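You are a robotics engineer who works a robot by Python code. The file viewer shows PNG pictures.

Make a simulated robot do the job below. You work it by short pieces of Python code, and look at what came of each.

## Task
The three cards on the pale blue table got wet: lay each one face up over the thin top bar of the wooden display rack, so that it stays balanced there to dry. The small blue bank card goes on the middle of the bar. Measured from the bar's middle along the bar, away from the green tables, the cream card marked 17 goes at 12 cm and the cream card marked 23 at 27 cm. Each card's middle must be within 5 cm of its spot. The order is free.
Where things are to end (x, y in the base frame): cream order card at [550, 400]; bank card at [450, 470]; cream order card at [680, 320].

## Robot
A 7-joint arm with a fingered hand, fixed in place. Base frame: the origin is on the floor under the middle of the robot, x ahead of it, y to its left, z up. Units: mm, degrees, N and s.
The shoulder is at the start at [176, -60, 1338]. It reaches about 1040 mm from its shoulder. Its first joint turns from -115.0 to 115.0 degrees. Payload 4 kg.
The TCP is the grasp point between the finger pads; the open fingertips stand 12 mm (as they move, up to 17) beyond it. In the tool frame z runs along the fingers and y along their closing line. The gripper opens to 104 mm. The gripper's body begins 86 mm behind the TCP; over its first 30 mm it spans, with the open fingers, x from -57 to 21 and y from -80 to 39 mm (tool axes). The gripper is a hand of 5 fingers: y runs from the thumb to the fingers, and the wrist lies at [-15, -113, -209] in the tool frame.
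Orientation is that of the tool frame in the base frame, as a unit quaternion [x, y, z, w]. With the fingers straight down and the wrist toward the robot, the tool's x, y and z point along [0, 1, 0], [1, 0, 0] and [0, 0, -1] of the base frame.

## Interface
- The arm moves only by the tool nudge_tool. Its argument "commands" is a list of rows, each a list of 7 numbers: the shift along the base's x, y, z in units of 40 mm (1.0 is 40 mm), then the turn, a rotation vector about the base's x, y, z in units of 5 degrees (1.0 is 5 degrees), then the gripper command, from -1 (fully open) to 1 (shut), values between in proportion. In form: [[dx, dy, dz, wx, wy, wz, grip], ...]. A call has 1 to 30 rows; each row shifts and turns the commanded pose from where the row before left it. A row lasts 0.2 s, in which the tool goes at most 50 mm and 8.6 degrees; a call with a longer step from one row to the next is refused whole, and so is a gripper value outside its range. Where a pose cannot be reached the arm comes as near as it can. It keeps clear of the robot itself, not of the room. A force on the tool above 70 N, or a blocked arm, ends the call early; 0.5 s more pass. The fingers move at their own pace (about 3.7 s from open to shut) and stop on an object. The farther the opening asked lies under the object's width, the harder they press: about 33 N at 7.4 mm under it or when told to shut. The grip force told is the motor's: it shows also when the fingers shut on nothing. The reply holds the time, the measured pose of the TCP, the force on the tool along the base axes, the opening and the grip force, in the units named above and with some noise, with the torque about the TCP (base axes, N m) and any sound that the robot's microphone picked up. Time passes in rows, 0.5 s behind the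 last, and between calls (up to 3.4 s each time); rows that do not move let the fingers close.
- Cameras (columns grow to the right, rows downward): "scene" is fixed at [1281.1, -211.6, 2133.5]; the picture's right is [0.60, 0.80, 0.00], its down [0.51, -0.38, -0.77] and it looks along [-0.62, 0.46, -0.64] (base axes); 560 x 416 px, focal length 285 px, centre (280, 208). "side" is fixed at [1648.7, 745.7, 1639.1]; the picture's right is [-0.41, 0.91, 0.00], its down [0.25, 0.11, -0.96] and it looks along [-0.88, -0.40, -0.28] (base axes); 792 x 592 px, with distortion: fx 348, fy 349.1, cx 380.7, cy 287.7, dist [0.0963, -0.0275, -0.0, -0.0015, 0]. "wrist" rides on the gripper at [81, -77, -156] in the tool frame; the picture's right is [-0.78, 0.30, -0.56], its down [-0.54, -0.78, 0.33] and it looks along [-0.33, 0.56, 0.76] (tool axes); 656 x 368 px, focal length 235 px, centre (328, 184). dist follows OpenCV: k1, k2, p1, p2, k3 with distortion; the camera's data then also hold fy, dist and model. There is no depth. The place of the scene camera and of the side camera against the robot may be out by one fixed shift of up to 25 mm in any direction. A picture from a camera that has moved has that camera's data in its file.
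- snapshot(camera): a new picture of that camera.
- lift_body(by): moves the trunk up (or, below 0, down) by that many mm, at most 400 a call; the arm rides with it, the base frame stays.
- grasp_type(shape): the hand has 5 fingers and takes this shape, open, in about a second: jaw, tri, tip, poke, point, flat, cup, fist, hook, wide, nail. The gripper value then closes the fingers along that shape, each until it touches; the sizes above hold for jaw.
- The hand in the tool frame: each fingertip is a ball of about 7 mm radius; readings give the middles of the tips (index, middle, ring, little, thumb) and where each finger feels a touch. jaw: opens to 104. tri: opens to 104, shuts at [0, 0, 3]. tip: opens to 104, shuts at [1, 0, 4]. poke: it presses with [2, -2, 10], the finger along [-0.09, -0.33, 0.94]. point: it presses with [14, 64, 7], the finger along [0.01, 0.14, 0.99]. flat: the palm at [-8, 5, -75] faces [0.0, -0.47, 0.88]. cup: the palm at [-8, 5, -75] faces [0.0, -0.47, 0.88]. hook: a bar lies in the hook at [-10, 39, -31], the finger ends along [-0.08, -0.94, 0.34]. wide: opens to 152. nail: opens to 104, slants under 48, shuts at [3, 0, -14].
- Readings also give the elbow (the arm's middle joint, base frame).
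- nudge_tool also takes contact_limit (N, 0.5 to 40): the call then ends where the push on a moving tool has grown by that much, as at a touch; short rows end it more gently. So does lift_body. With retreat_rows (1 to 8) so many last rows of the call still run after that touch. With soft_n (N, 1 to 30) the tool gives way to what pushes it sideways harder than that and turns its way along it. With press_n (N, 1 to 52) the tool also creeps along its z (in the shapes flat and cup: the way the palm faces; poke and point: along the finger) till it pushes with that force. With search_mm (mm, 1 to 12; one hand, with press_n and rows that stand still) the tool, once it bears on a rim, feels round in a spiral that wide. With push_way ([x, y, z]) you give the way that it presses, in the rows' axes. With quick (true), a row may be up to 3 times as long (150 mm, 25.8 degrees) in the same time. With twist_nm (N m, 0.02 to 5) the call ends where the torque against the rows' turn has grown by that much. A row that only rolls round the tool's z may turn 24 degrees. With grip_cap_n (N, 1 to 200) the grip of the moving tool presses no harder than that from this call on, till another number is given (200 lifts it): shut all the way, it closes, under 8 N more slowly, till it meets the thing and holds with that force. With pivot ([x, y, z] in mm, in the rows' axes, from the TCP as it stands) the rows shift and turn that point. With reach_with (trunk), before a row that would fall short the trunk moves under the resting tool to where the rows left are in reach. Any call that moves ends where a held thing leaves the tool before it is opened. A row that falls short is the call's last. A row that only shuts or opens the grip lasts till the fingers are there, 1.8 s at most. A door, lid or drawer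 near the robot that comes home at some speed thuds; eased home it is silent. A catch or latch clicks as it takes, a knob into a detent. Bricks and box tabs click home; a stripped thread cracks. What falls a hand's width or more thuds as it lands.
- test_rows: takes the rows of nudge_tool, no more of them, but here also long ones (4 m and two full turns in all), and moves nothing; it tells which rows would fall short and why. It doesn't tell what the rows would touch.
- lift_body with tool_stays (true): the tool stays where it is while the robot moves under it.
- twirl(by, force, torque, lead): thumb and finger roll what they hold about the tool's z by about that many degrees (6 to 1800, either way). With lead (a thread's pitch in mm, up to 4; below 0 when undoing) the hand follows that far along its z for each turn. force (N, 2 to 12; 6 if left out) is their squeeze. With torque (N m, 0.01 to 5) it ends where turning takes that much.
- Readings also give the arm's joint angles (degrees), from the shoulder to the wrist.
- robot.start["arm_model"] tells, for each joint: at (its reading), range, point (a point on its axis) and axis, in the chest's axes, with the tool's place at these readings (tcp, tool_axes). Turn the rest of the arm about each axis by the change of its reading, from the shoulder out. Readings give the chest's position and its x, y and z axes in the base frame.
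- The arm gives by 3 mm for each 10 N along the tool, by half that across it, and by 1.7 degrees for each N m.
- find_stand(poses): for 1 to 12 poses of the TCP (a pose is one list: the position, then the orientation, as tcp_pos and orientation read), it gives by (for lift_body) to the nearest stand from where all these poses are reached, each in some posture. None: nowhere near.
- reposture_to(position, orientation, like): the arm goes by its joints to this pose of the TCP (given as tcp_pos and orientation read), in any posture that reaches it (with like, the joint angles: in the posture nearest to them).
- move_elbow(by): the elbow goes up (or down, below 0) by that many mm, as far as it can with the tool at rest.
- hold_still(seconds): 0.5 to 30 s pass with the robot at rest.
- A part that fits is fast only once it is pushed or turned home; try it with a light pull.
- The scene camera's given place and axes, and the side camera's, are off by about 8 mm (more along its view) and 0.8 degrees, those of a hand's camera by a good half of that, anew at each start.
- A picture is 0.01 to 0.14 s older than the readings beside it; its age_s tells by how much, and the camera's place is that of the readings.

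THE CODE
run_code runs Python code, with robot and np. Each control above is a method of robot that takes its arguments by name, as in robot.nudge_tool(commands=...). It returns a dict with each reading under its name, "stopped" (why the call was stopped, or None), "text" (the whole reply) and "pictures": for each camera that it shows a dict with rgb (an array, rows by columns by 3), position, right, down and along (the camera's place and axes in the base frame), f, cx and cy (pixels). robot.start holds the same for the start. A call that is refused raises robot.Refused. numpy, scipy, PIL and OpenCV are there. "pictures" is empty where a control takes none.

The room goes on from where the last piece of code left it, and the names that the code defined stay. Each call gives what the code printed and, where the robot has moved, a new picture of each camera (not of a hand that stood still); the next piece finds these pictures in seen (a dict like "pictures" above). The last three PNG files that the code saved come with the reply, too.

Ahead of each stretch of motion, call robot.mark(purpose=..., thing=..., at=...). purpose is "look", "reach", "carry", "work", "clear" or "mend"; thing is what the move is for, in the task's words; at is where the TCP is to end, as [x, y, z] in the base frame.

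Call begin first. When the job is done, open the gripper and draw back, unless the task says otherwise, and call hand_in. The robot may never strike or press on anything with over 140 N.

Request:
begin()

```text
The code runs in /workdir/runs/start0.
time_s: 0.0
tcp_pos: [613.3, -2.3, 1812.5]
orientation: [0.707, 0.707, -0.001, 0.001]
force: [-0.7, 0.2, 0.9]
moment: [-0.02, -0.02, -0.01]
opening: 103.4
gripper_force: 0.1
shape: jaw
fingertips: [[6.3, 58.3, 3.6], [-10.7, 58.4, 4.0], [-27.8, 59.0, 0.6], [-42.8, 57.4, -19.2], [0.1, -59.2, 2.1]]
joint angles: [0.8, 1.8, 8.8, 50.6, -5.0, 90.9, 6.2]
elbow: [225.5, -55.0, 1763.1]
trunk travel left (down, up): [-873.0, 37.0]
chest position: [176.8, -0.6, 1338.1]
chest axes: [[1.0, 0.0004, -0.0006], [-0.0004, 1.0, 0.0002], [0.0006, -0.0002, 1.0]]
at 0 s; pictures: scene, wrist, side
```

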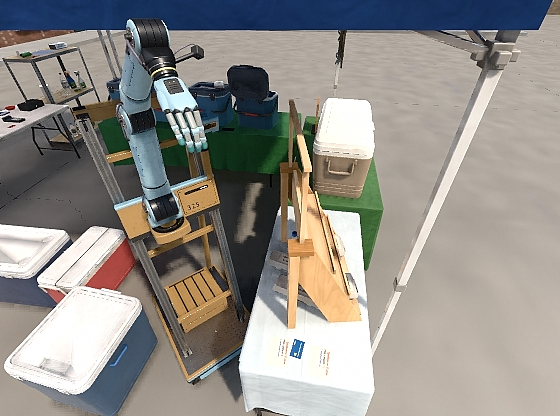

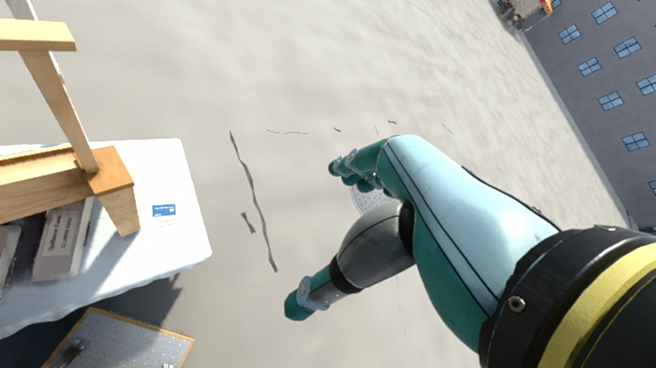

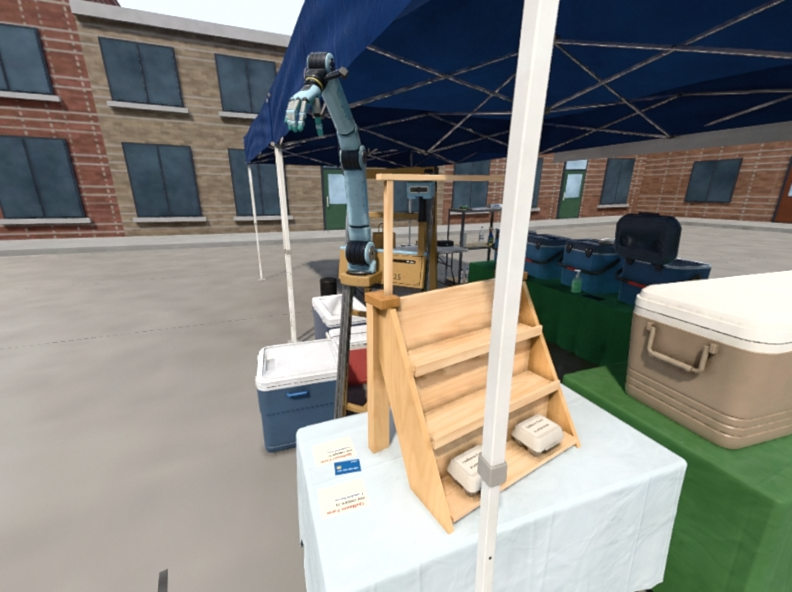

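```python
from PIL import Image
import cv2, json
S=robot.start
print(S.keys())
for k,p in S['pictures'].items():
    print(k,{a:(b if a!='rgb' else b.shape) for a,b in p.items()})
print(S['arm_model'])
def crop(p,box,s,name):
    im=Image.fromarray(p['rgb'] if isinstance(p,dict) else p).crop(box)
    im=im.resize((im.width*s,im.height*s),Image.BICUBIC); im.save(name)
crop(S['pictures']['scene'],(230,80,400,416),4,'a.png')
crop(S['pictures']['side'],(280,400,440,540),7,'b.png')
crop(S['pictures']['wrist'],(0,0,240,368),4,'c.png')
```

```text
dict_keys(['stopped', 'text', 'time_s', 'tcp_pos', 'orientation', 'force', 'moment', 'opening', 'gripper_force', 'shape', 'fingertips', 'joint angles', 'elbow', 'trunk travel left (down, up)', 'chest position', 'chest axes', 'pictures', 'arm_model'])
scene {'position': array([1281.1, -211.6, 2133.5]), 'right': array([0.5968, 0.8024, 0.    ]), 'down': array([ 0.5114, -0.3803, -0.7706]), 'along': array([-0.6184,  0.4599, -0.6373]), 'f': 284.7, 'cx': 280.0, 'cy': 208.0, 'age_s': 0.09, 'rgb': (416, 560, 3)}
wrist {'position': array([ 537.4,   79.1, 1968.6]), 'right': array([ 0.2979, -0.7761,  0.5558]), 'down': array([-0.7773, -0.5352, -0.3306]), 'along': array([ 0.554 , -0.3336, -0.7627]), 'f': 234.9, 'cx': 328.0, 'cy': 184.0, 'age_s': 0.029, 'rgb': (368, 656, 3)}
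side {'position': array([1648.7,  745.7, 1639.1]), 'right': array([-0.412 ,  0.9112,  0.    ]), 'down': array([ 0.2515,  0.1137, -0.9611]), 'along': array([-0.8758, -0.396 , -0.276 ]), 'f': 348.0, 'cx': 380.7, 'cy': 287.7, 'fy': 349.1, 'dist': array([ 0.0963, -0.0275, -0.    , -0.0015,  0.    ]), 'model': 'radial', 'age_s': 0.049, 'rgb': (592, 792, 3)}
{'at': [0.76, 1.81, 8.76, 50.59, -4.99, 90.87, 6.15], 'range': [[-112.0, 112.0], [-18.0, 155.0], [-147.0, 147.0], [2.0, 147.0], [-164.0, 164.0], [-115.0, 115.0], [-172.0, 172.0]], 'point': [[-0.7, -59.8, -99.5], [-0.7, -59.8, 0.5], [3.2, -59.8, 127.6], [52.0, -54.3, 423.0], [122.2, -45.0, 528.2], [322.8, -17.6, 684.4], [364.9, -17.5, 628.6]], 'axis': [[0.0006, -0.0002, -1.0], [0.0133, 0.9999, -0.0001], [0.031, -0.0003, 0.9995], [-0.1389, 0.9903, 0.0046], [0.7844, 0.1072, 0.6109], [-0.0858, 0.9942, -0.0643], [0.6023, 0.0004, -0.7983]], 'slides': [False, False, False, False, False, False, False], 'tcp': [436.3, -2.5, 475.3], 'tool_axes': [[-0.0003, 1.0, 0.0002], [1.0, 0.0003, 0.0005], [0.0005, 0.0002, -1.0]]}
at 0 s; pictures: a.png, b.png, c.png
```

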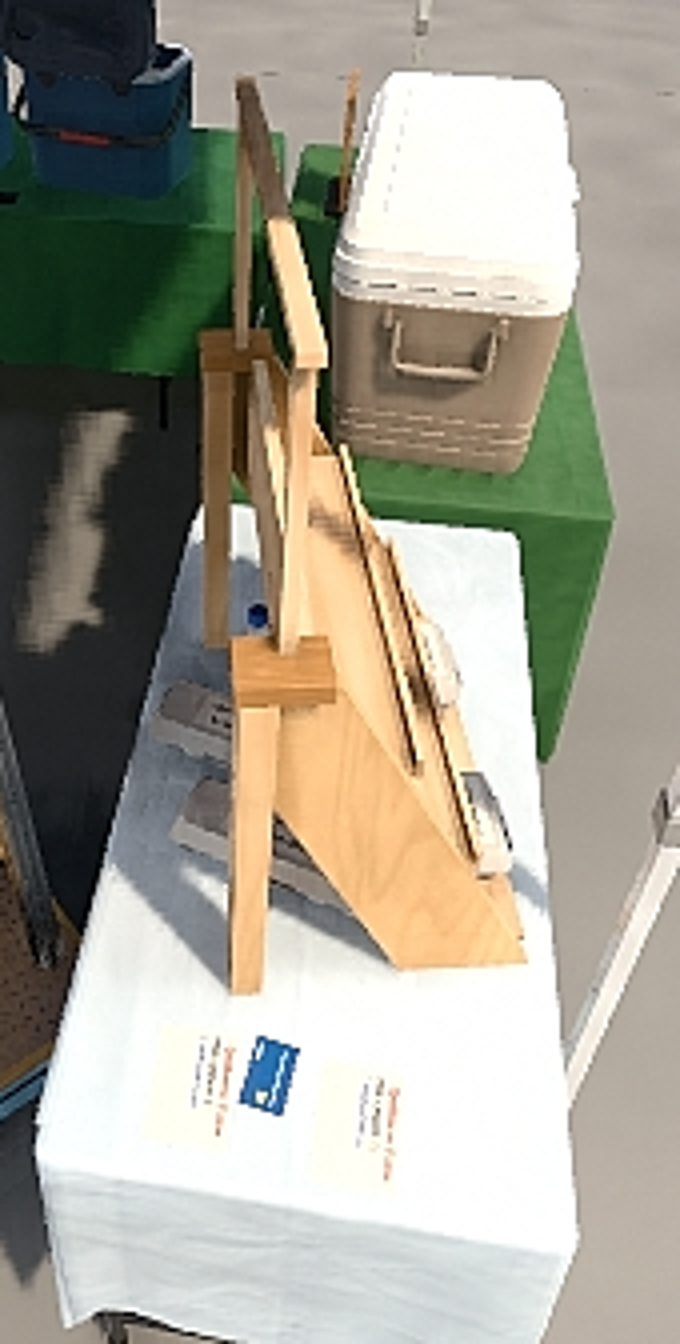

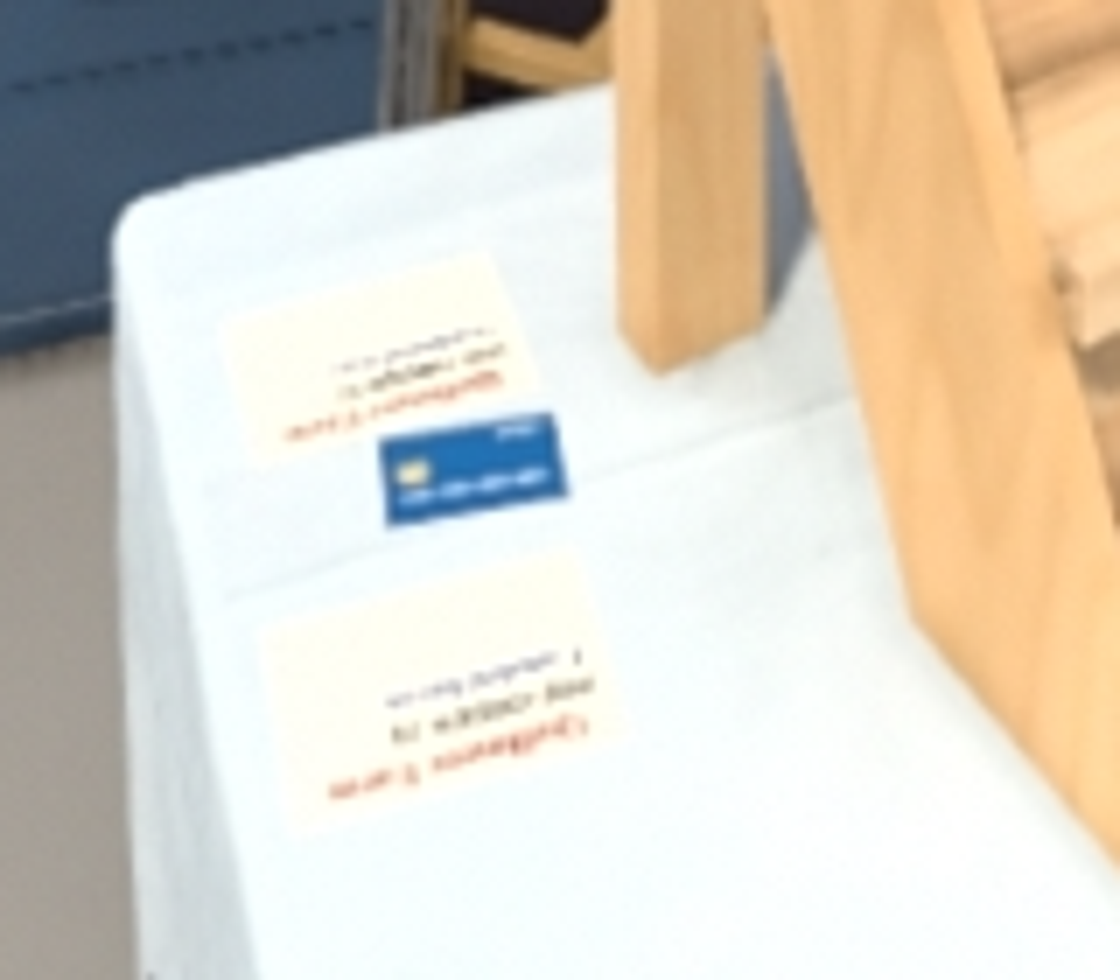

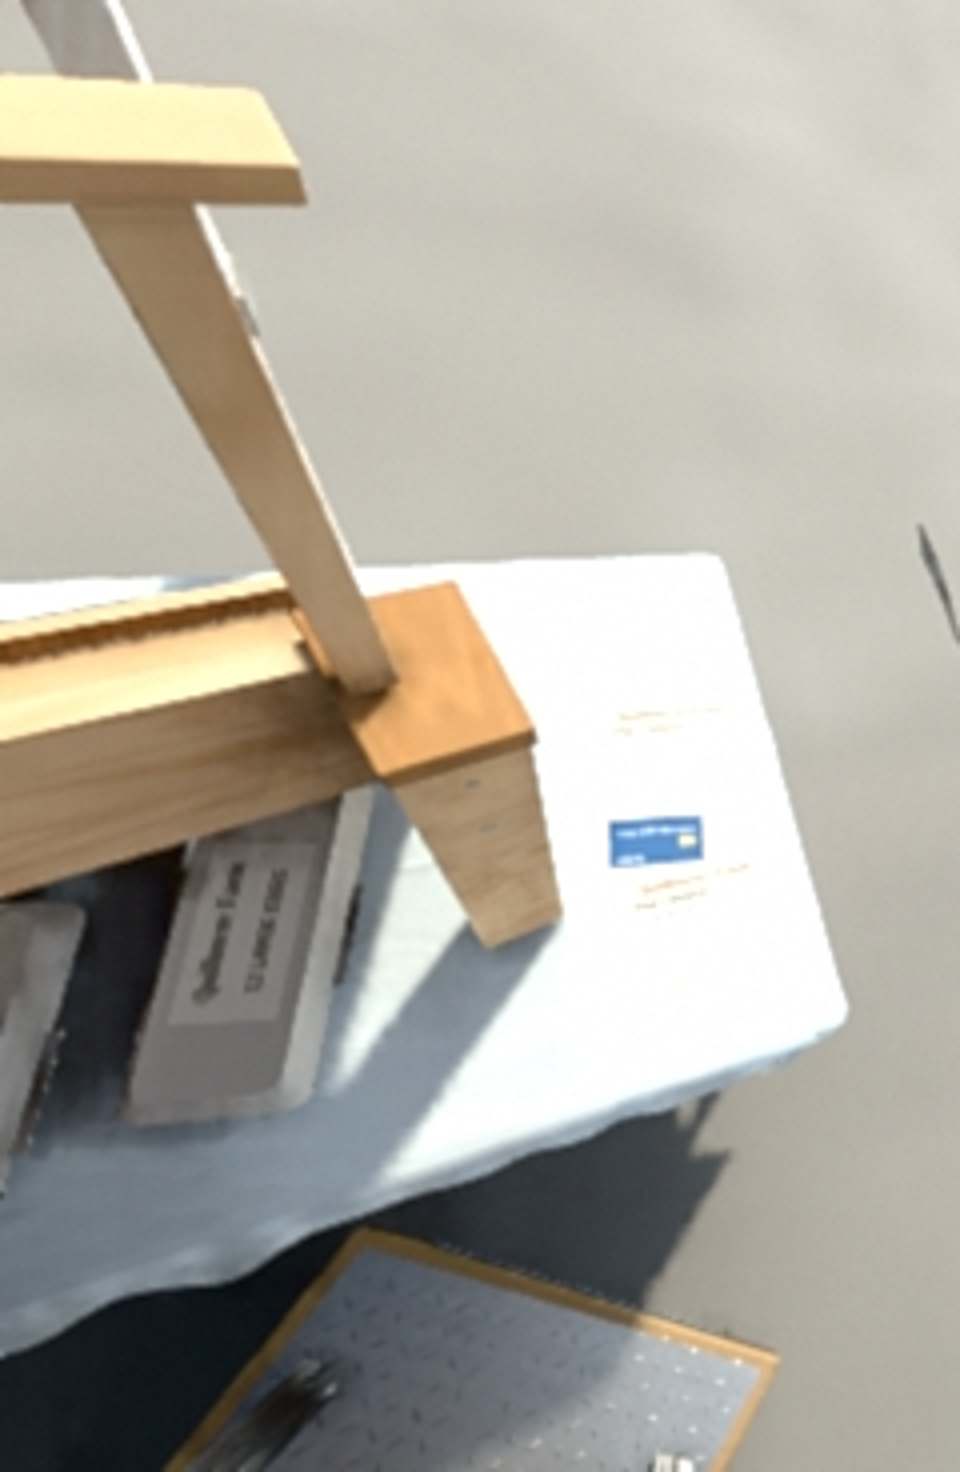

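```python
def snap(cam,n=1):
    ims=[];
    for i in range(n):
        r=robot.snapshot(camera=cam); p=r['pictures'][cam]; ims.append(p['rgb'].astype(float))
    q=dict(p); q['rgb']=np.clip(np.mean(ims,0),0,255).round().astype(np.uint8); q['f32']=np.mean(ims,0); q['r']=r
    return q
P0={c:snap(c,6) for c in ['scene','side','wrist']}
print(P0['side']['r']['text'])
def ray(p,u,v):
    if 'dist' in p:
        K=np.array([[p['f'],0,p['cx']],[0,p['fy'],p['cy']],[0,0,1]])
        x,y=cv2.undistortPoints(np.array([[[u,v]]],float),K,np.array(p['dist']))[0,0]
    else:
        x=(u-p['cx'])/p['f']; y=(v-p['cy'])/p['f']
    d=p['right']*x+p['down']*y+p['along']; return np.array(p['position']),d/np.linalg.norm(d)
def proj(p,X):
    X=np.atleast_2d(np.array(X,float))-p['position']
    c=np.stack([X@p['right'],X@p['down'],X@p['along']],1)
    if 'dist' in p:
        K=np.array([[p['f'],0,p['cx']],[0,p['fy'],p['cy']],[0,0,1]])
        return cv2.projectPoints(c,np.zeros(3),np.zeros(3),K,np.array(p['dist']))[0][:,0]
    return np.stack([c[:,0]/c[:,2]*p['f']+p['cx'],c[:,1]/c[:,2]*p['f']+p['cy']],1)
def tri(obs):
    A=np.zeros((3,3));b=np.zeros(3)
    R=[ray(*o) for o in obs]
    for o,d in R:
        M=np.eye(3)-np.outer(d,d);A+=M;b+=M@o
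    X=np.linalg.solve(A,b)
    return X.round(1),[round(float(np.linalg.norm(np.cross(X-o,d))),1) for o,d in R]
def onz(p,u,v,z):
    o,d=ray(p,u,v); return o+d*(z-o[2])/d[2]
from PIL import ImageDraw
def gcrop(p,box,s,name,step=10,gain=None):
    a=p['f32'] if 'f32' in p else p['rgb'].astype(float)
    if gain: a=np.clip((a-gain[0])/(gain[1]-gain[0]),0,1)*255
    im=Image.fromarray(a.astype(np.uint8)).crop(box)
    im=im.resize((im.width*s,im.height*s),Image.BICUBIC)
    d=ImageDraw.Draw(im)
    for x in range((box[0]//step+1)*step,box[2],step):
        X=(x-box[0]+.5)*s; d.line([X,0,X,8],fill='red'); d.text((X+2,8),str(x),fill='red')
    for y in range((box[1]//step+1)*step,box[3],step):
        Y=(y-box[1]+.5)*s; d.line([0,Y,8,Y],fill='red'); d.text((10,Y-4),str(y),fill='red')
    im.save(name)
gcrop(P0['scene'],(235,310,385,410),8,'a.png',gain=(180,255))
gcrop(P0['side'],(360,160,540,320),6,'b.png')
gcrop(P0['scene'],(270,90,330,190),10,'c.png')
```

```text
taken
at 0 s; pictures: a.png, b.png, c.png
```

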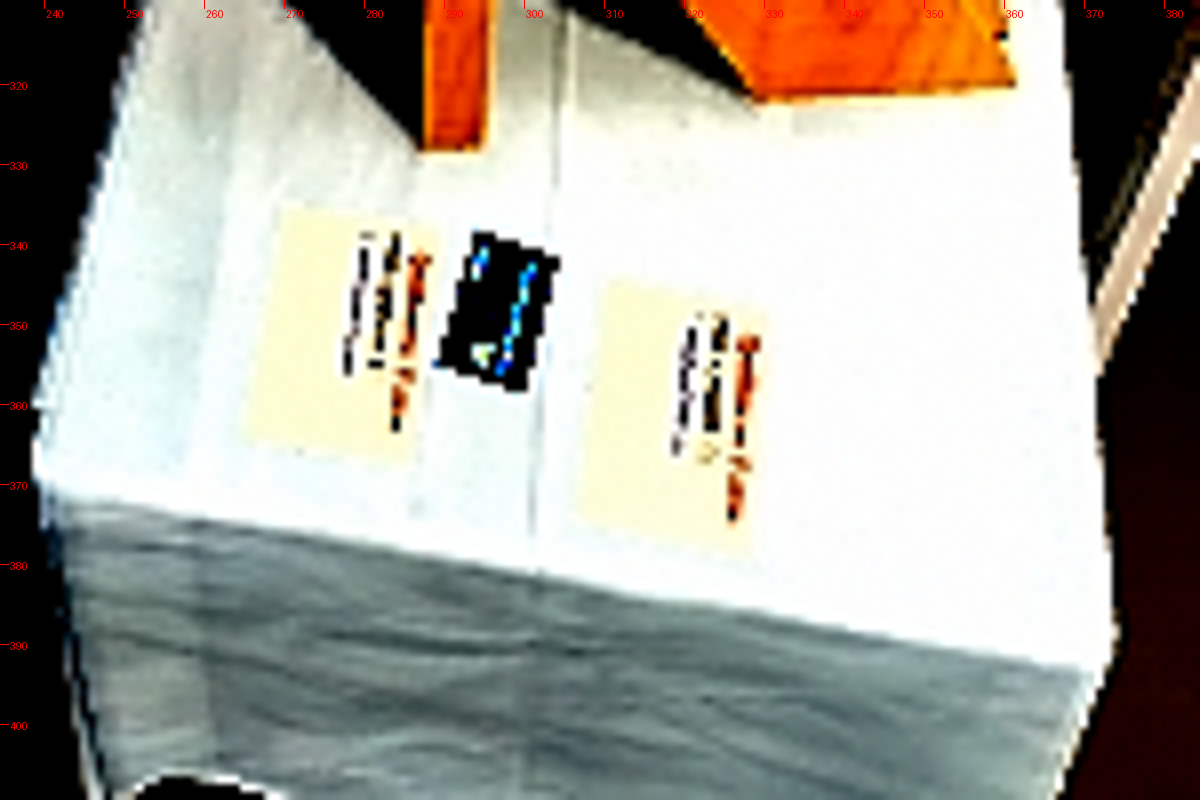

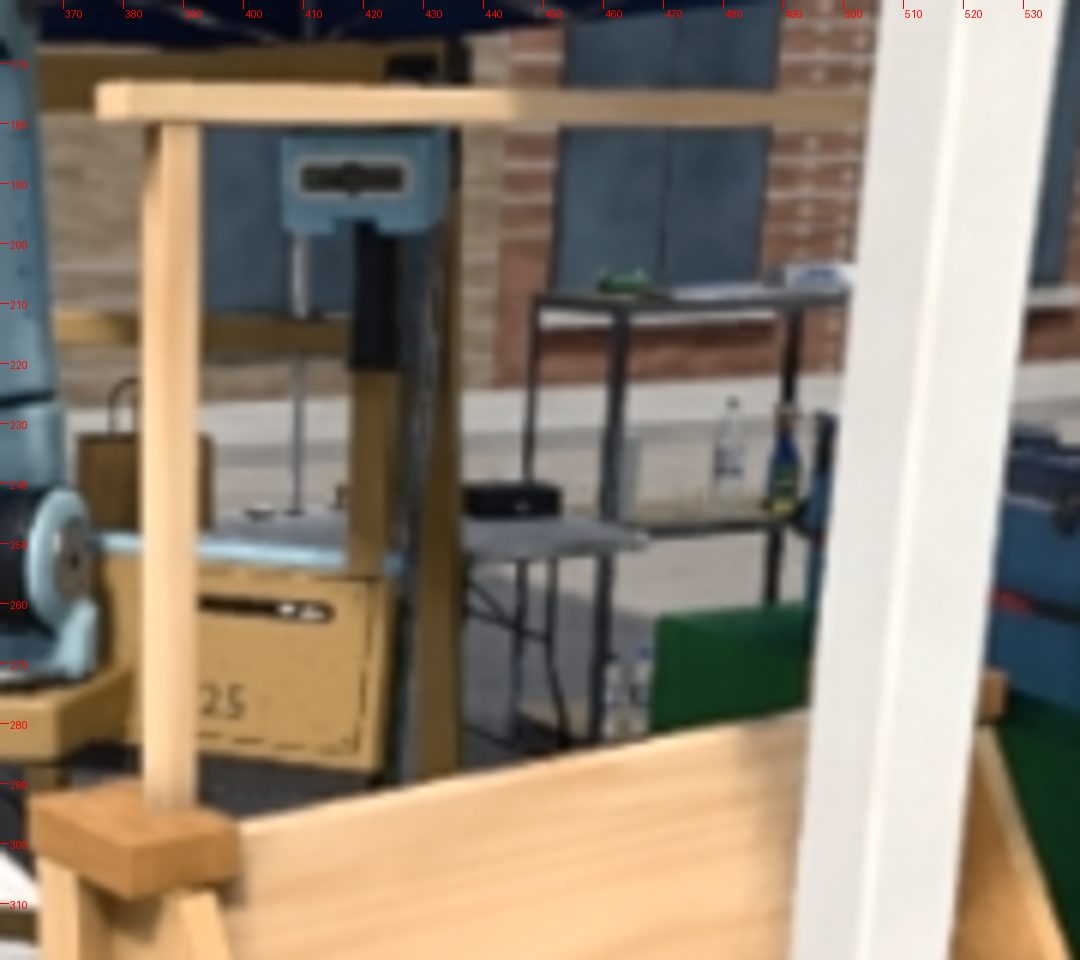

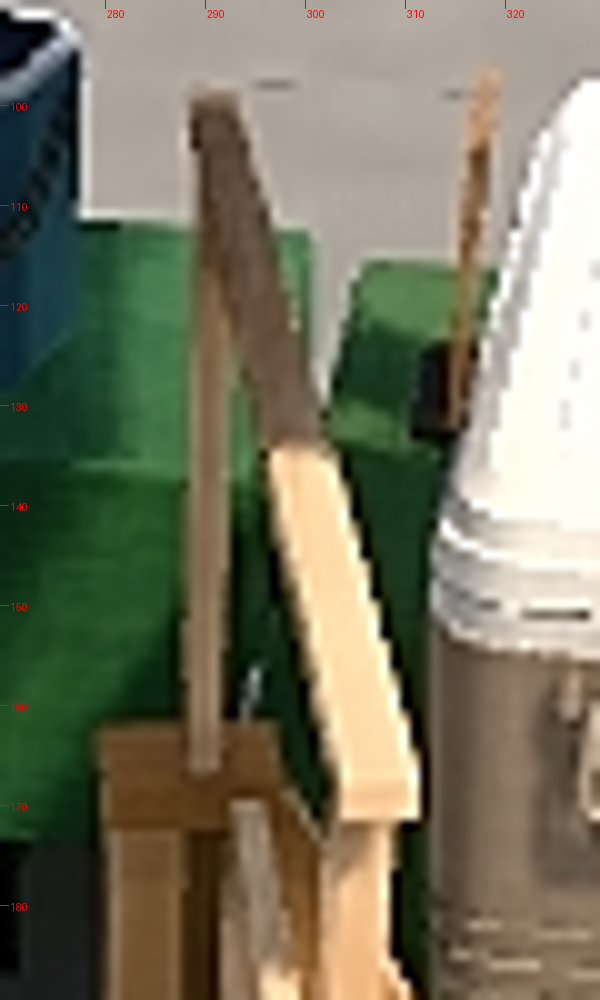

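```python
gcrop(P0['side'],(290,415,400,530),9,'a.png',gain=(150,255))
gcrop(P0['wrist'],(110,130,220,275),8,'b.png',gain=(120,255))
gcrop(P0['wrist'],(0,0,100,70),10,'c.png')
```

```text
at 0 s; pictures: a.png, b.png, c.png
```

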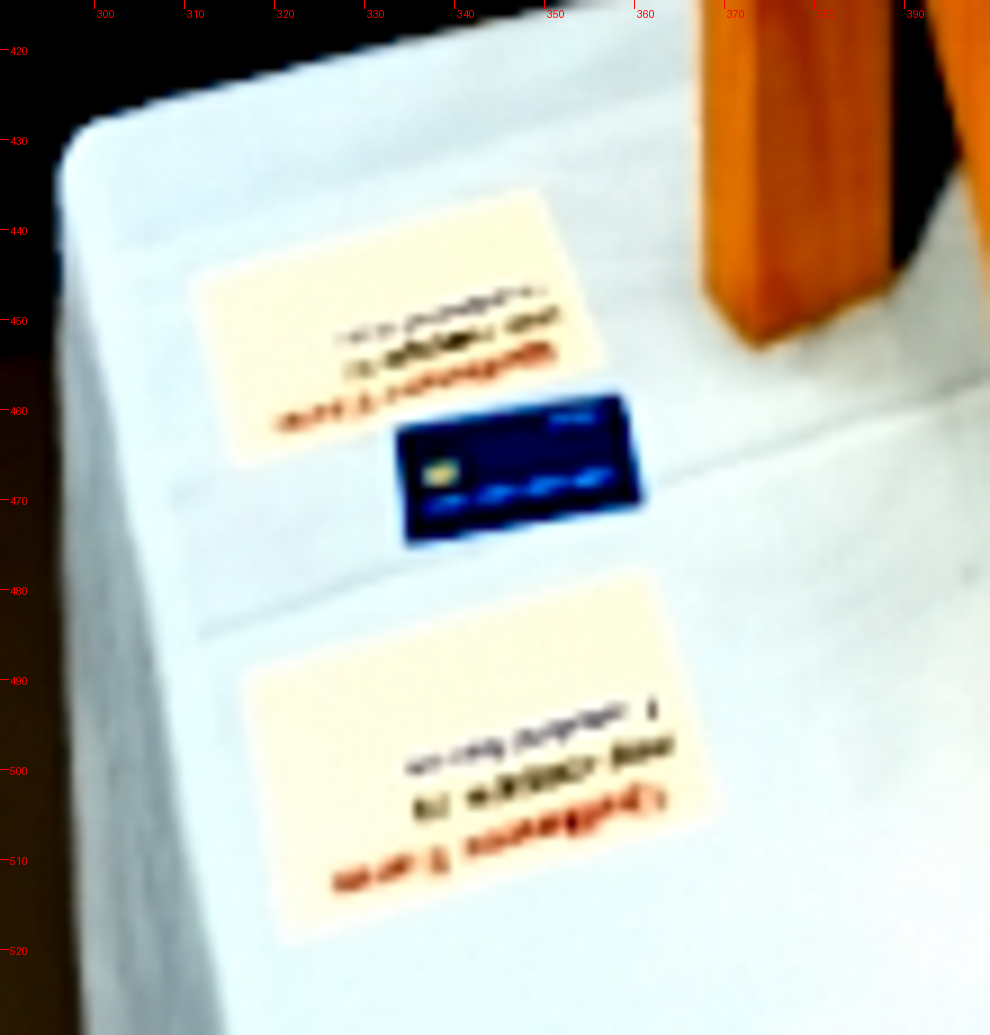

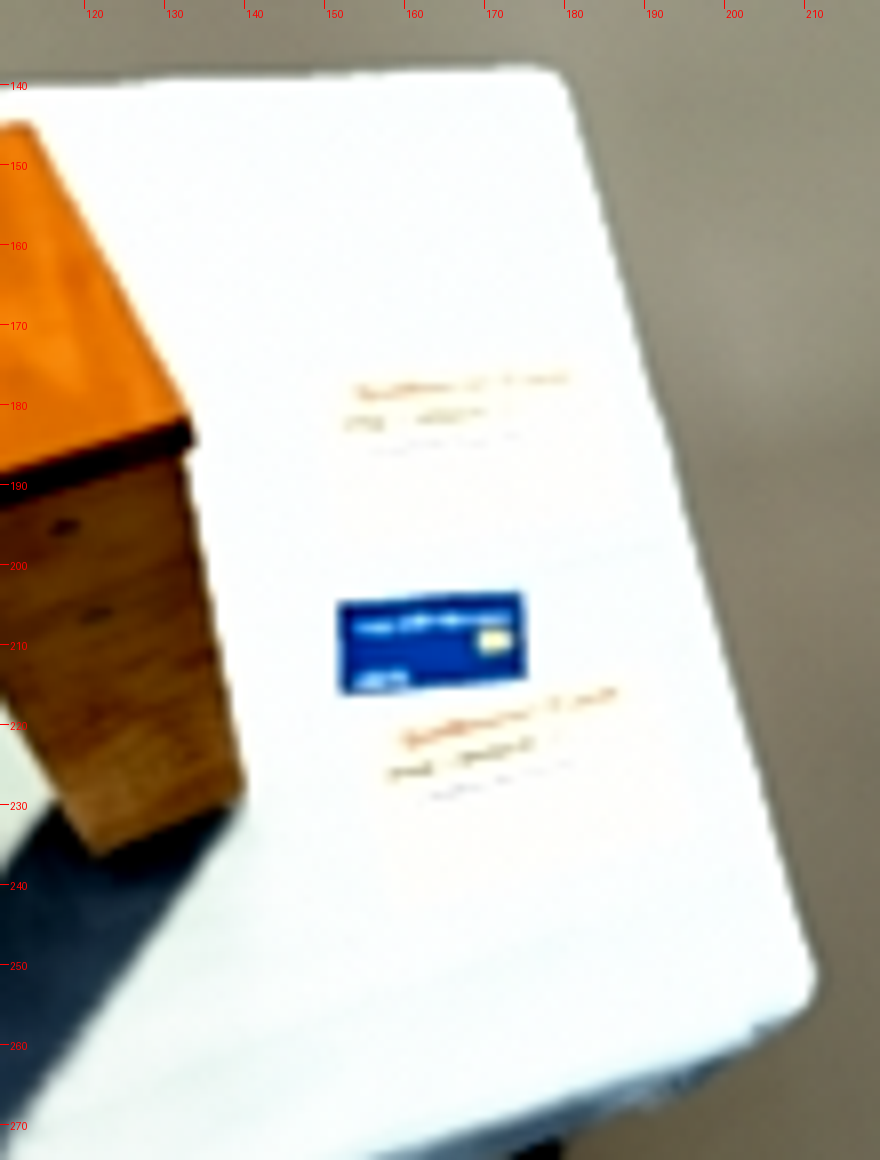

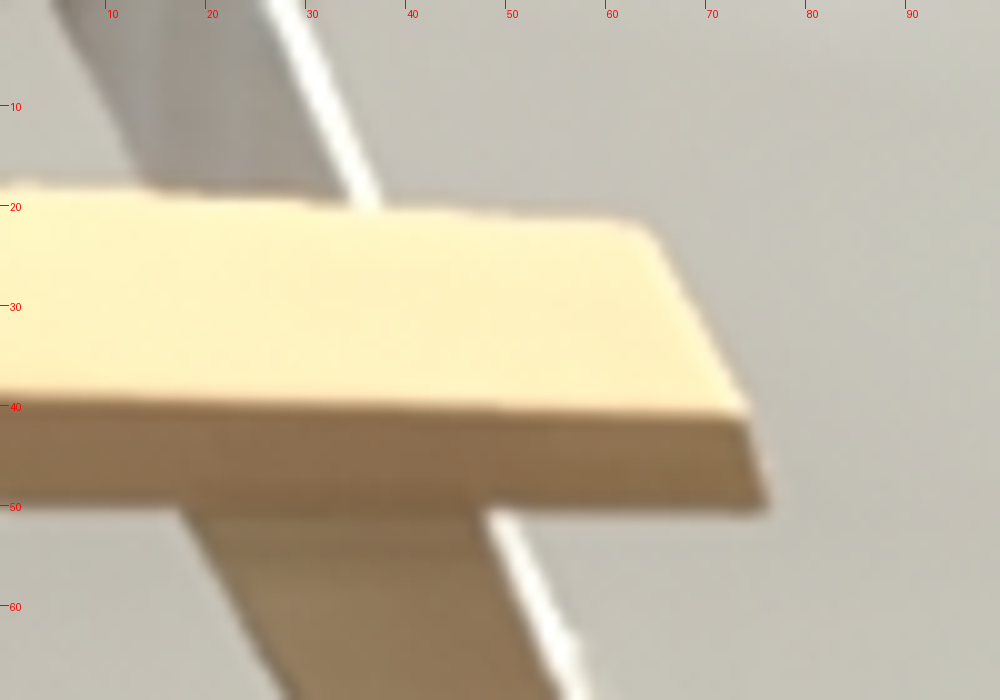

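```python
sc,sd,wr=P0['scene'],P0['side'],P0['wrist']
M={'b1':[(289.0,355.1),(333.3,461.7),(175.5,214.4)],
'b2':[(293.75,338.25),(358.9,458.1),(151.9,216.5)],
'b3':[(304.6,341.6),(361.3,470.4),(151.5,204.75)],
'b4':[(300.25,358.6),(334.5,475.3),(175,203.4)],
'leg1':[(287.3,328.5),(367.7,447.2),(140,229.5)],
'leg2':[(295.3,328.3),(373.6,453.8),None],
'bar1':[(303.5,168),(375.7,173.5),(74.5,40.7)],
'bar2':[(311.5,167.8),(381.2,173.2),(64.3,21.7)],
'bar1b':[(303.6,171.5),(375.7,179.5),(76.5,51)],
'A1':[(264.8,364.3),(310.6,444.8),None],
'A2':[(269.8,335),(349.2,435),None],
'A3':[(289.7,337.7),(357.3,454.7),None],
'A4':[(285.8,367.8),(315.4,466.7),None],
'B1':[(306.3,374.3),(316.4,489),None],
'B2':[(310,344),(361.6,477.2),None],
'B3':[(330.6,348.5),(369.8,504.8),None],
'B4':[(328.5,379.3),(321,519.6),None]}
for k,v in M.items():
    obs=[(p,*uv) for p,uv in zip((sc,sd,wr),v) if uv]
    print(k,tri(obs), tri(obs[:2]), tri(obs[1:]) if len(obs)>2 else '')
```

```text
b1 (array([815.1, 184.9, 735.8]), [13.8, 11.4, 3.0]) (array([818.9, 184.8, 740.3]), [12.4, 12.4]) (array([809.1, 187.6, 743.2]), [2.8, 2.8])
b2 (array([764.7, 254.7, 733.6]), [13.8, 12.2, 2.3]) (array([768.2, 254.9, 737.6]), [12.9, 12.9]) (array([758.9, 257.2, 741. ]), [4.1, 4.1])
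b3 (array([808. , 286.6, 732.6]), [14.7, 12.6, 3.4]) (array([813.1, 287.2, 738.7]), [13.3, 13.3]) (array([801.1, 288.3, 739.5]), [4.2, 4.2])
b4 (array([858.3, 216.7, 732.3]), [13.2, 11.0, 3.4]) (array([862.9, 217.5, 738.2]), [11.7, 11.7]) (array([851.6, 218.2, 738.3]), [3.2, 3.2])
leg1 (array([702.5, 259.1, 729.8]), [14.5, 11.6, 4.4]) (array([709.8, 259.9, 737.4]), [12.4, 12.4]) (array([695.7, 260.2, 736.4]), [3.3, 3.3])
leg2 (array([733.2, 293.5, 739.7]), [13.6, 13.6]) (array([733.2, 293.5, 739.7]), [13.6, 13.6]) 
bar1 (array([ 717.1,  300.2, 1669.9]), [2.6, 9.2, 7.1]) (array([ 712.7,  304.1, 1669.6]), [5.2, 5.2]) (array([ 717.5,  301.2, 1670.8]), [8.1, 8.1])
bar2 (array([ 730.5,  321.9, 1669.4]), [3.0, 10.4, 8.0]) (array([ 725.3,  326.3, 1669.1]), [5.9, 5.9]) (array([ 731.7,  323.6, 1670. ]), [9.1, 9.1])
bar1b (array([ 716.5,  300.9, 1655.1]), [1.0, 7.9, 7.0]) (array([ 712.7,  304.8, 1655. ]), [3.8, 3.8]) (array([ 716.6,  301.3, 1655.5]), [7.5, 7.5])
A1 (array([785.1,  68.9, 741.8]), [12.2, 12.2]) (array([785.1,  68.9, 741.8]), [12.2, 12.2]) 
A2 (array([683.7, 168.9, 738.4]), [13.2, 13.2]) (array([683.7, 168.9, 738.4]), [13.2, 13.2]) 
A3 (array([753.3, 241.1, 734.6]), [12.4, 12.4]) (array([753.3, 241.1, 734.6]), [12.4, 12.4]) 
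A4 (array([854. , 138.5, 734.8]), [10.9, 10.9]) (array([854. , 138.5, 734.8]), [10.9, 10.9]) 
B1 (array([931.6, 195.2, 740.7]), [12.2, 12.2]) (array([931.6, 195.2, 740.7]), [12.2, 12.2]) 
B2 (array([837.7, 300.8, 739.2]), [13.7, 13.7]) (array([837.7, 300.8, 739.2]), [13.7, 13.7]) 
B3 (array([912.9, 367. , 737.2]), [13.5, 13.5]) (array([912.9, 367. , 737.2]), [13.5, 13.5]) 
B4 (array([1005.6,  262.3,  736. ]), [11.8, 11.8]) (array([1005.6,  262.3,  736. ]), [11.8, 11.8])
at 0 s; pictures: none, as the robot has not moved
```

```python
from scipy.spatial.transform import Rotation as Rot
def tips_world(r):
    R=Rot.from_quat(r['orientation']).as_matrix()
    return np.array(r['tcp_pos'])+np.array(r['fingertips'])@R.T
T=tips_world(S)
def gcrop(p,box,s,name,step=10,gain=None,pts=None,lines=None):
    a=p['f32'] if 'f32' in p else p['rgb'].astype(float)
    if gain: a=np.clip((a-gain[0])/(gain[1]-gain[0]),0,1)*255
    im=Image.fromarray(a.astype(np.uint8)).crop(box)
    im=im.resize((im.width*s,im.height*s),Image.BICUBIC)
    d=ImageDraw.Draw(im)
    for x in range((box[0]//step+1)*step,box[2],step):
        X=(x-box[0]+.5)*s; d.line([X,0,X,8],fill='red'); d.text((X+2,8),str(x),fill='red')
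    for y in range((box[1]//step+1)*step,box[3],step):
        Y=(y-box[1]+.5)*s; d.line([0,Y,8,Y],fill='red'); d.text((10,Y-4),str(y),fill='red')
    f=lambda uv:((uv[0]-box[0]+.5)*s,(uv[1]-box[1]+.5)*s)
    if pts is not None:
        for uv in proj(p,pts):
            X,Y=f(uv); d.ellipse([X-3,Y-3,X+3,Y+3],outline='magenta')
    if lines is not None:
        for L in lines:
            d.line([f(uv) for uv in proj(p,L)],fill='magenta')
    im.save(name)
gcrop(sc,(150,70,230,170),10,'a.png',pts=T)
gcrop(sd,(275,75,345,150),12,'b.png',pts=T)
gcrop(wr,(270,130,420,330),5,'c.png',pts=T)
for p in (sc,sd,wr): print(proj(p,T).round(1))
```

```text
[[200.5 148.2]
 [193.8 150.3]
 [186.8 151.2]
 [178.4 145. ]
 [179.3 131.3]]
[[292.2 127.8]
 [287.7 128.2]
 [283.  127.2]
 [278.9 120.3]
 [312.8 132.8]]
[[338.1 172. ]
 [351.3 181.8]
 [366.6 189.5]
 [392.2 192.6]
 [298.3 307.9]]
at 0 s; pictures: a.png, b.png, c.png
```

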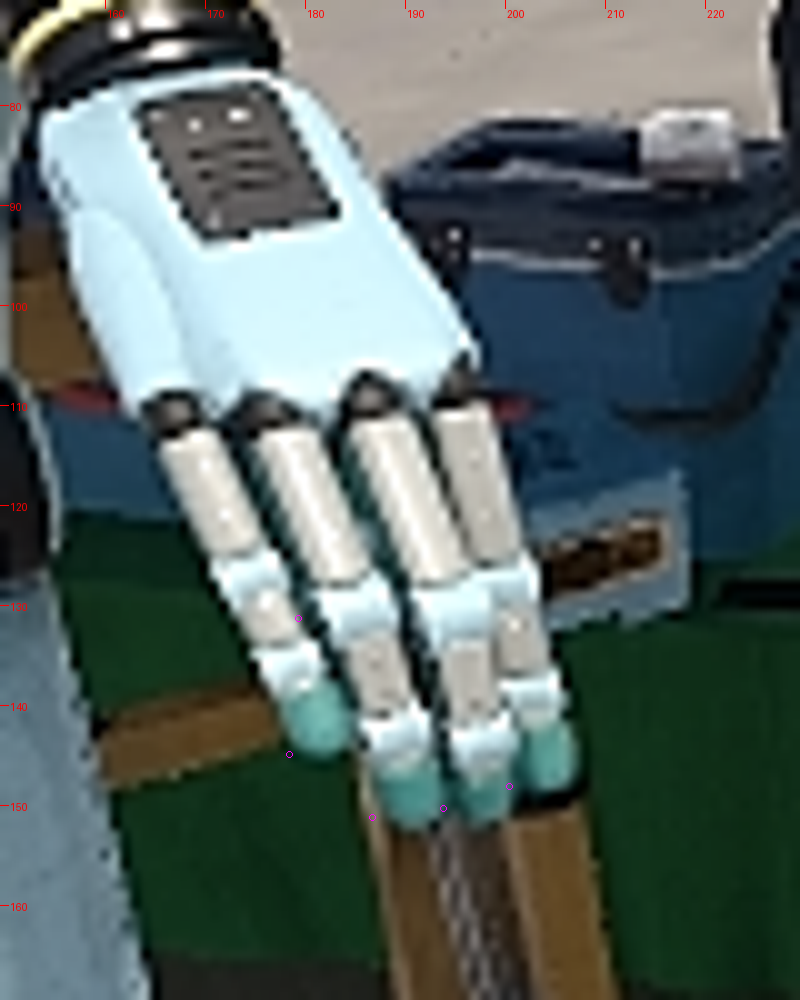

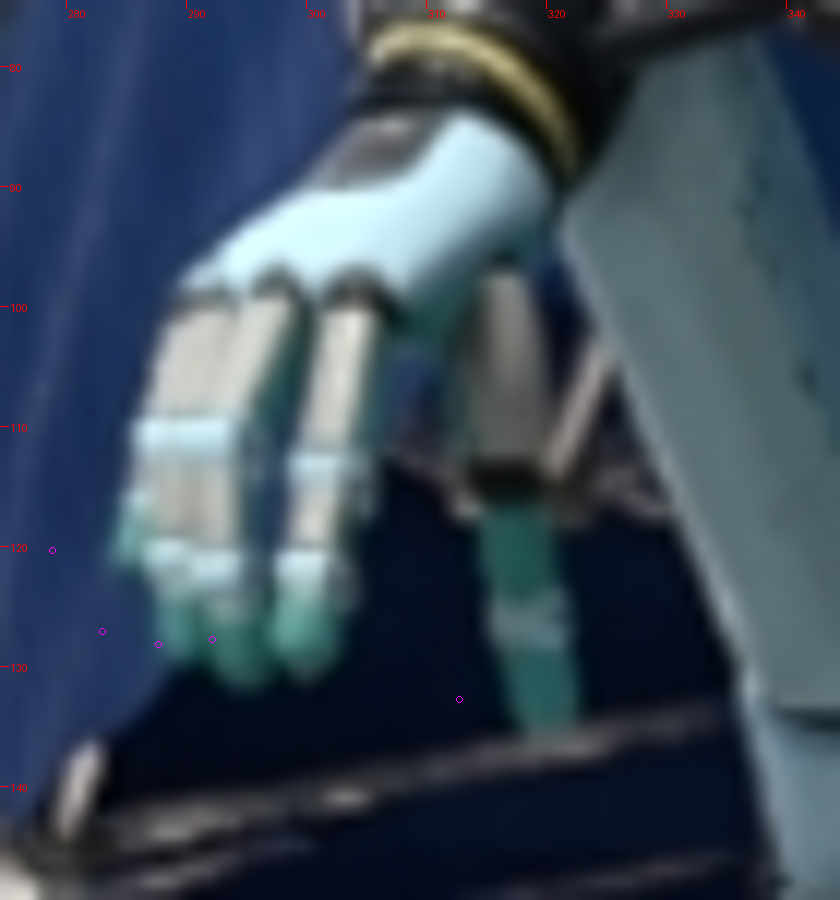

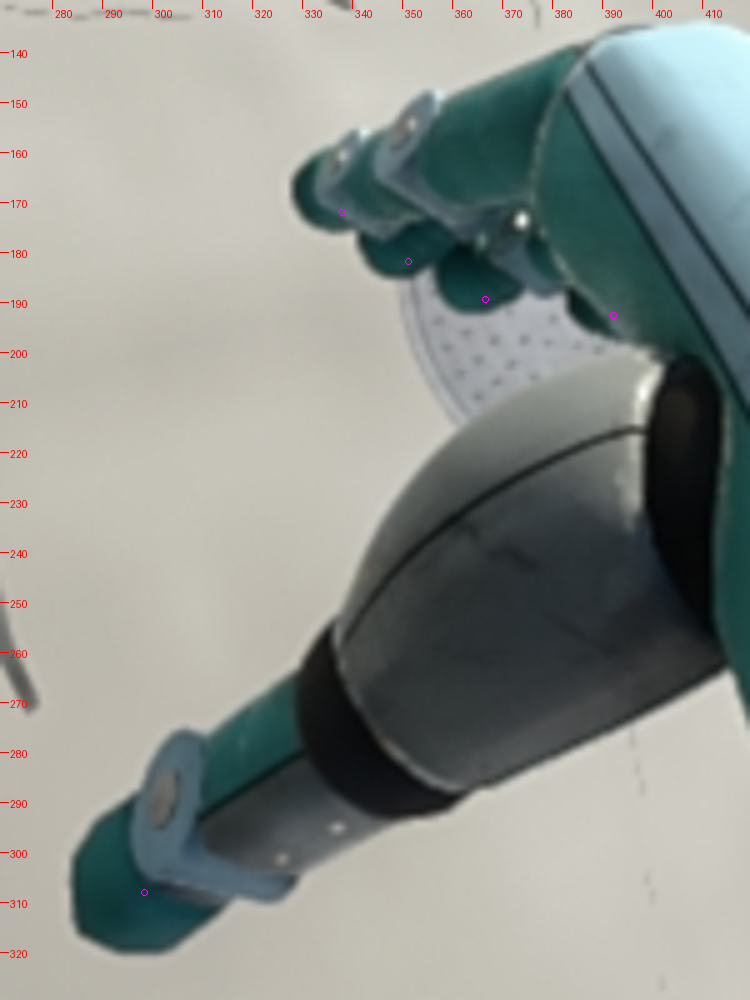

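```python
from scipy.optimize import least_squares
for k in P0: P0[k]['cam']=k
CAL={'scene':np.zeros(6),'side':np.zeros(6),'wrist':np.zeros(6)}
def cor(p,c=None):
    c=CAL[p['cam']] if c is None else c
    B=np.stack([p['right'],p['down'],p['along']],1)
    U,_,Vt=np.linalg.svd(B);B=U@Vt
    q=dict(p); B2=B@Rot.from_rotvec(np.radians(c[3:6])).as_matrix()
    q['position']=p['position']+(B@c[:3] if p['cam']=='wrist' else c[:3])
    q['right'],q['down'],q['along']=B2.T
    q['cx']=p['cx']-.5;q['cy']=p['cy']-.5
    return q
OBS=[] # (pic, name or xyz, uv, sigma)
for k,v in M.items():
    for p,uv in zip((sc,sd,wr),v):
        if uv: OBS.append((p,k,uv,0.5))
for p,L in ((sc,[(204.2,145.8),(197.7,148.6),(190.9,149.3),(181.8,142.2),None]),(sd,[(299.8,128.7),(294.9,129.7),(289.9,127.8),(286,120),(320.1,133.7)]),(wr,[(335.7,167.8),(349,177.2),(364.3,184.3),None,(296,307.5)])):
    for X,uv in zip(T,L):
        if uv: OBS.append((p,X,uv,2.5 if p is wr else 1.0))
ONTAB=lambda k: k[0] in 'AB' or k in('b1','b2','b3','b4','leg1','leg2') or k.startswith('t_')
EXTRA=[]
def BA(verbose=True):
    names=sorted({o[1] for o in OBS if isinstance(o[1],str)})
    X0=[]
    for n in names:
        ob=[(cor(o[0]),*o[2]) for o in OBS if isinstance(o[1],str) and o[1]==n]
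        X0.append(tri(ob)[0] if len(ob)>1 else onz(*ob[0],740))
    x0=np.concatenate([CAL['scene'],CAL['side'],CAL['wrist'],np.zeros(3),[738],np.ravel(X0)])
    pics={id(o[0]):o[0] for o in OBS}
    def res(x):
        C={'scene':x[:6],'side':x[6:12],'wrist':x[12:18]};sh=x[18:21];zt=x[21]
        X=dict(zip(names,x[22:].reshape(-1,3)));r=[]
        for i,p in pics.items():
            q=cor(p,C[p['cam']]); oo=[o for o in OBS if id(o[0])==i]
            pr=proj(q,[X[o[1]] if isinstance(o[1],str) else o[1] for o in oo])
            r+=list(((pr-np.array([o[2] for o in oo]))/np.array([o[3] for o in oo])[:,None]).ravel())
        for k in('scene','side'): r+=list((C[k][:3]-sh)/10)+list(C[k][3:]/0.6)
        r+=list(sh/12)+list(C['wrist'][:3]/3)+list(C['wrist'][3:]/0.4)
        r+=[(X[k][2]-zt)/0.5 for k in names if ONTAB(k)]
        r+=[(X['bar1'][2]-X['bar2'][2])/.3]+list((X['bar1']-X['bar1b'])[:2]/.3)
        for f in EXTRA: r+=list(np.ravel(f(X,zt)))
        return np.array(r)
    s=least_squares(res,x0)
    x=s.x; CAL.update(scene=x[:6],side=x[6:12],wrist=x[12:18])
    sig=np.sqrt(np.diag(np.linalg.inv(s.jac.T@s.jac)))
    X=dict(zip(names,x[22:].reshape(-1,3)))
    print('cost',2*s.cost,len(s.fun)-len(x),'zt',x[21].round(1),sig[21].round(1))
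    for k in CAL: print(k,CAL[k].round(2))
    if verbose:
        for k,sg in zip(names,sig[22:].reshape(-1,3)): print(k,X[k].round(1),sg.round(1))
    return X,x[21]
X,ZT=BA()
csc,csd,cwr=cor(sc),cor(sd),cor(wr)
print('bar far end',onz(csc,288.5,98.5,X['bar1'][2]),onz(csc,293.2,98.3,X['bar1'][2]))
print('edge scene',[onz(csc,u,v,ZT).round(0) for u,v in[(241,370.5),(300,380.3),(370,393)]])
print('edge wrist',[onz(cwr,u,v,ZT).round(0) for u,v in[(180.8,142),(195.5,196),(211.3,250),(200,262),(160,274)]])
print('long edge scene',[onz(csc,u,v,ZT).round(0) for u,v in[(238.8,361),(253.5,310),(279,208)]])
print('edge side',[onz(csd,u,v,ZT).round(0) for u,v in[(298,443),(306,477),(315,529),(300,428),(350,415.5)]])
for a in 'ABb':
    c=np.array([X[a+str(i)] for i in (1,2,3,4)]); print(a,c.mean(0).round(1),np.linalg.norm(c-np.roll(c,-1,0),axis=1).round(1),np.degrees(np.arctan2(*((c[0]+c[3]-c[1]-c[2])[1::-1]))).round(1))
```

```text
cost 43.05060007220478 75 zt 751.7 9.8
scene [  6.11  -9.8  -12.09   1.09  -0.33  -0.26]
side [  4.96 -18.98  -4.67   0.35  -0.19  -0.15]
wrist [0.1  3.17 1.18 0.36 0.46 0.37]
A1 [785.   60.3 751.8] [5.1 5.1 9.8]
A2 [685.1 159.1 751.7] [5.6 5.2 9.8]
A3 [756.4 231.5 751.6] [5.4 5.2 9.8]
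A4 [857.3 130.9 751.6] [5.1 5.2 9.8]
B1 [930.2 186.1 751.7] [5.1 5.2 9.8]
B2 [836.3 290.2 751.7] [5.3 5.4 9.8]
B3 [911.8 356.4 751.6] [5.4 5.6 9.8]
B4 [1005.8  253.8  751.6] [5.3 5.4 9.8]
b1 [819.1 175.9 751.8] [5.1 5.  9.8]
b2 [769.8 244.9 751.7] [5.2 5.2 9.8]
b3 [812.6 276.4 751.7] [5.2 5.3 9.8]
b4 [863.  207.7 751.6] [5.1 5.1 9.8]
bar1 [ 718.9  286.5 1673.5] [2.2 2.5 2.1]
bar1b [ 718.7  286.7 1659.2] [2.2 2.5 2.2]
bar2 [ 732.6  306.7 1673.4] [2.3 2.7 2.1]
leg1 [709.2 249.1 751.5] [5.3 5.2 9.8]
leg2 [732.1 282.3 751.7] [5.6 5.4 9.8]
bar far end [ 170.49622686  650.80781791 1673.46018891] [ 181.66356173  671.15632457 1673.46018891]
edge scene [array([745., -39., 752.]), array([933., 149., 752.]), array([1146.,  358.,  752.])]
edge wrist [array([1138.,  359.,  752.]), array([935., 157., 752.]), array([750., -34., 752.]), array([686., -19., 752.]), array([589.,  89., 752.])]
long edge scene [array([703., -26., 752.]), array([523., 167., 752.]), array([-99., 789., 752.])]
edge side [array([794.,  11., 752.]), array([906., 129., 752.]), array([1036.,  255.,  752.]), array([725., -32., 752.]), array([583., 105., 752.])]
A [770.9 145.5 751.7] [140.5 101.6 142.5 101.1] -44.8
B [921.  271.6 751.7] [140.2 100.4 139.1 101.6] -47.7
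b [816.1 226.2 751.7] [84.9 53.1 85.2 54.2] -54.1
at 0 s; pictures: none, as the robot has not moved
```

```python
def Rtool(yaw,pitch,roll=0):
    # pitch 0: tool z level, fingers above thumb; pitch 90: z straight down
    B=np.array([[0,0,1],[1,0,0],[0,1,0]],float)
    return Rot.from_euler('z',yaw,degrees=True)*Rot.from_euler('y',pitch,degrees=True)*Rot.from_euler('x',roll,degrees=True)*Rot.from_matrix(B)
print(Rtool(0,90).as_quat())
def pose(p,R): return [float(v) for v in p]+[float(v) for v in R.as_quat()]
tests={'slideA':pose((755,160,755),Rtool(105,90)),'slideA2':pose((820,95,755),Rtool(105,90)),'slideb':pose((808,238,755),Rtool(105,90)),'slideB':pose((900,285,755),Rtool(70,90)),
'pinch105':pose((872,44,745),Rtool(105,0)),'pre105':pose((880,10,745),Rtool(105,0)),'pinch100':pose((872,44,745),Rtool(100,0)),'pinch115':pose((830,0,745),Rtool(115,0)),
'pl17':pose((520,355,1672),Rtool(26,0)),'plb':pose((435,445,1672),Rtool(26,0)),'pl23':pose((647,274,1672),Rtool(26,0))}
for k,v in tests.items():
    print(k,robot.find_stand(poses=[v])['text'])
print(robot.find_stand(poses=[tests[k] for k in list(tests)[:7]])['text'])
# tent valance
gcrop(sd,(200,0,600,300),3,'a.png',step=20)
gcrop(sc,(40,130,300,416),4,'b.png',step=20)
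```

```text
[7.07106781e-01 7.07106781e-01 5.55111512e-17 5.55111512e-17]
slideA by: -200.0
slideA2 by: -300.0
slideb by: -400.0
slideB by: -400.0
pinch105 by: -700.0
pre105 by: -800.0
pinch100 by: -700.0
pinch115 by: -700.0
pl17 by: 0.0
plb by: 0.0
pl23 by: 0.0
by: -600.0
at 0 s; pictures: scene, wrist, side, a.png, b.png
```

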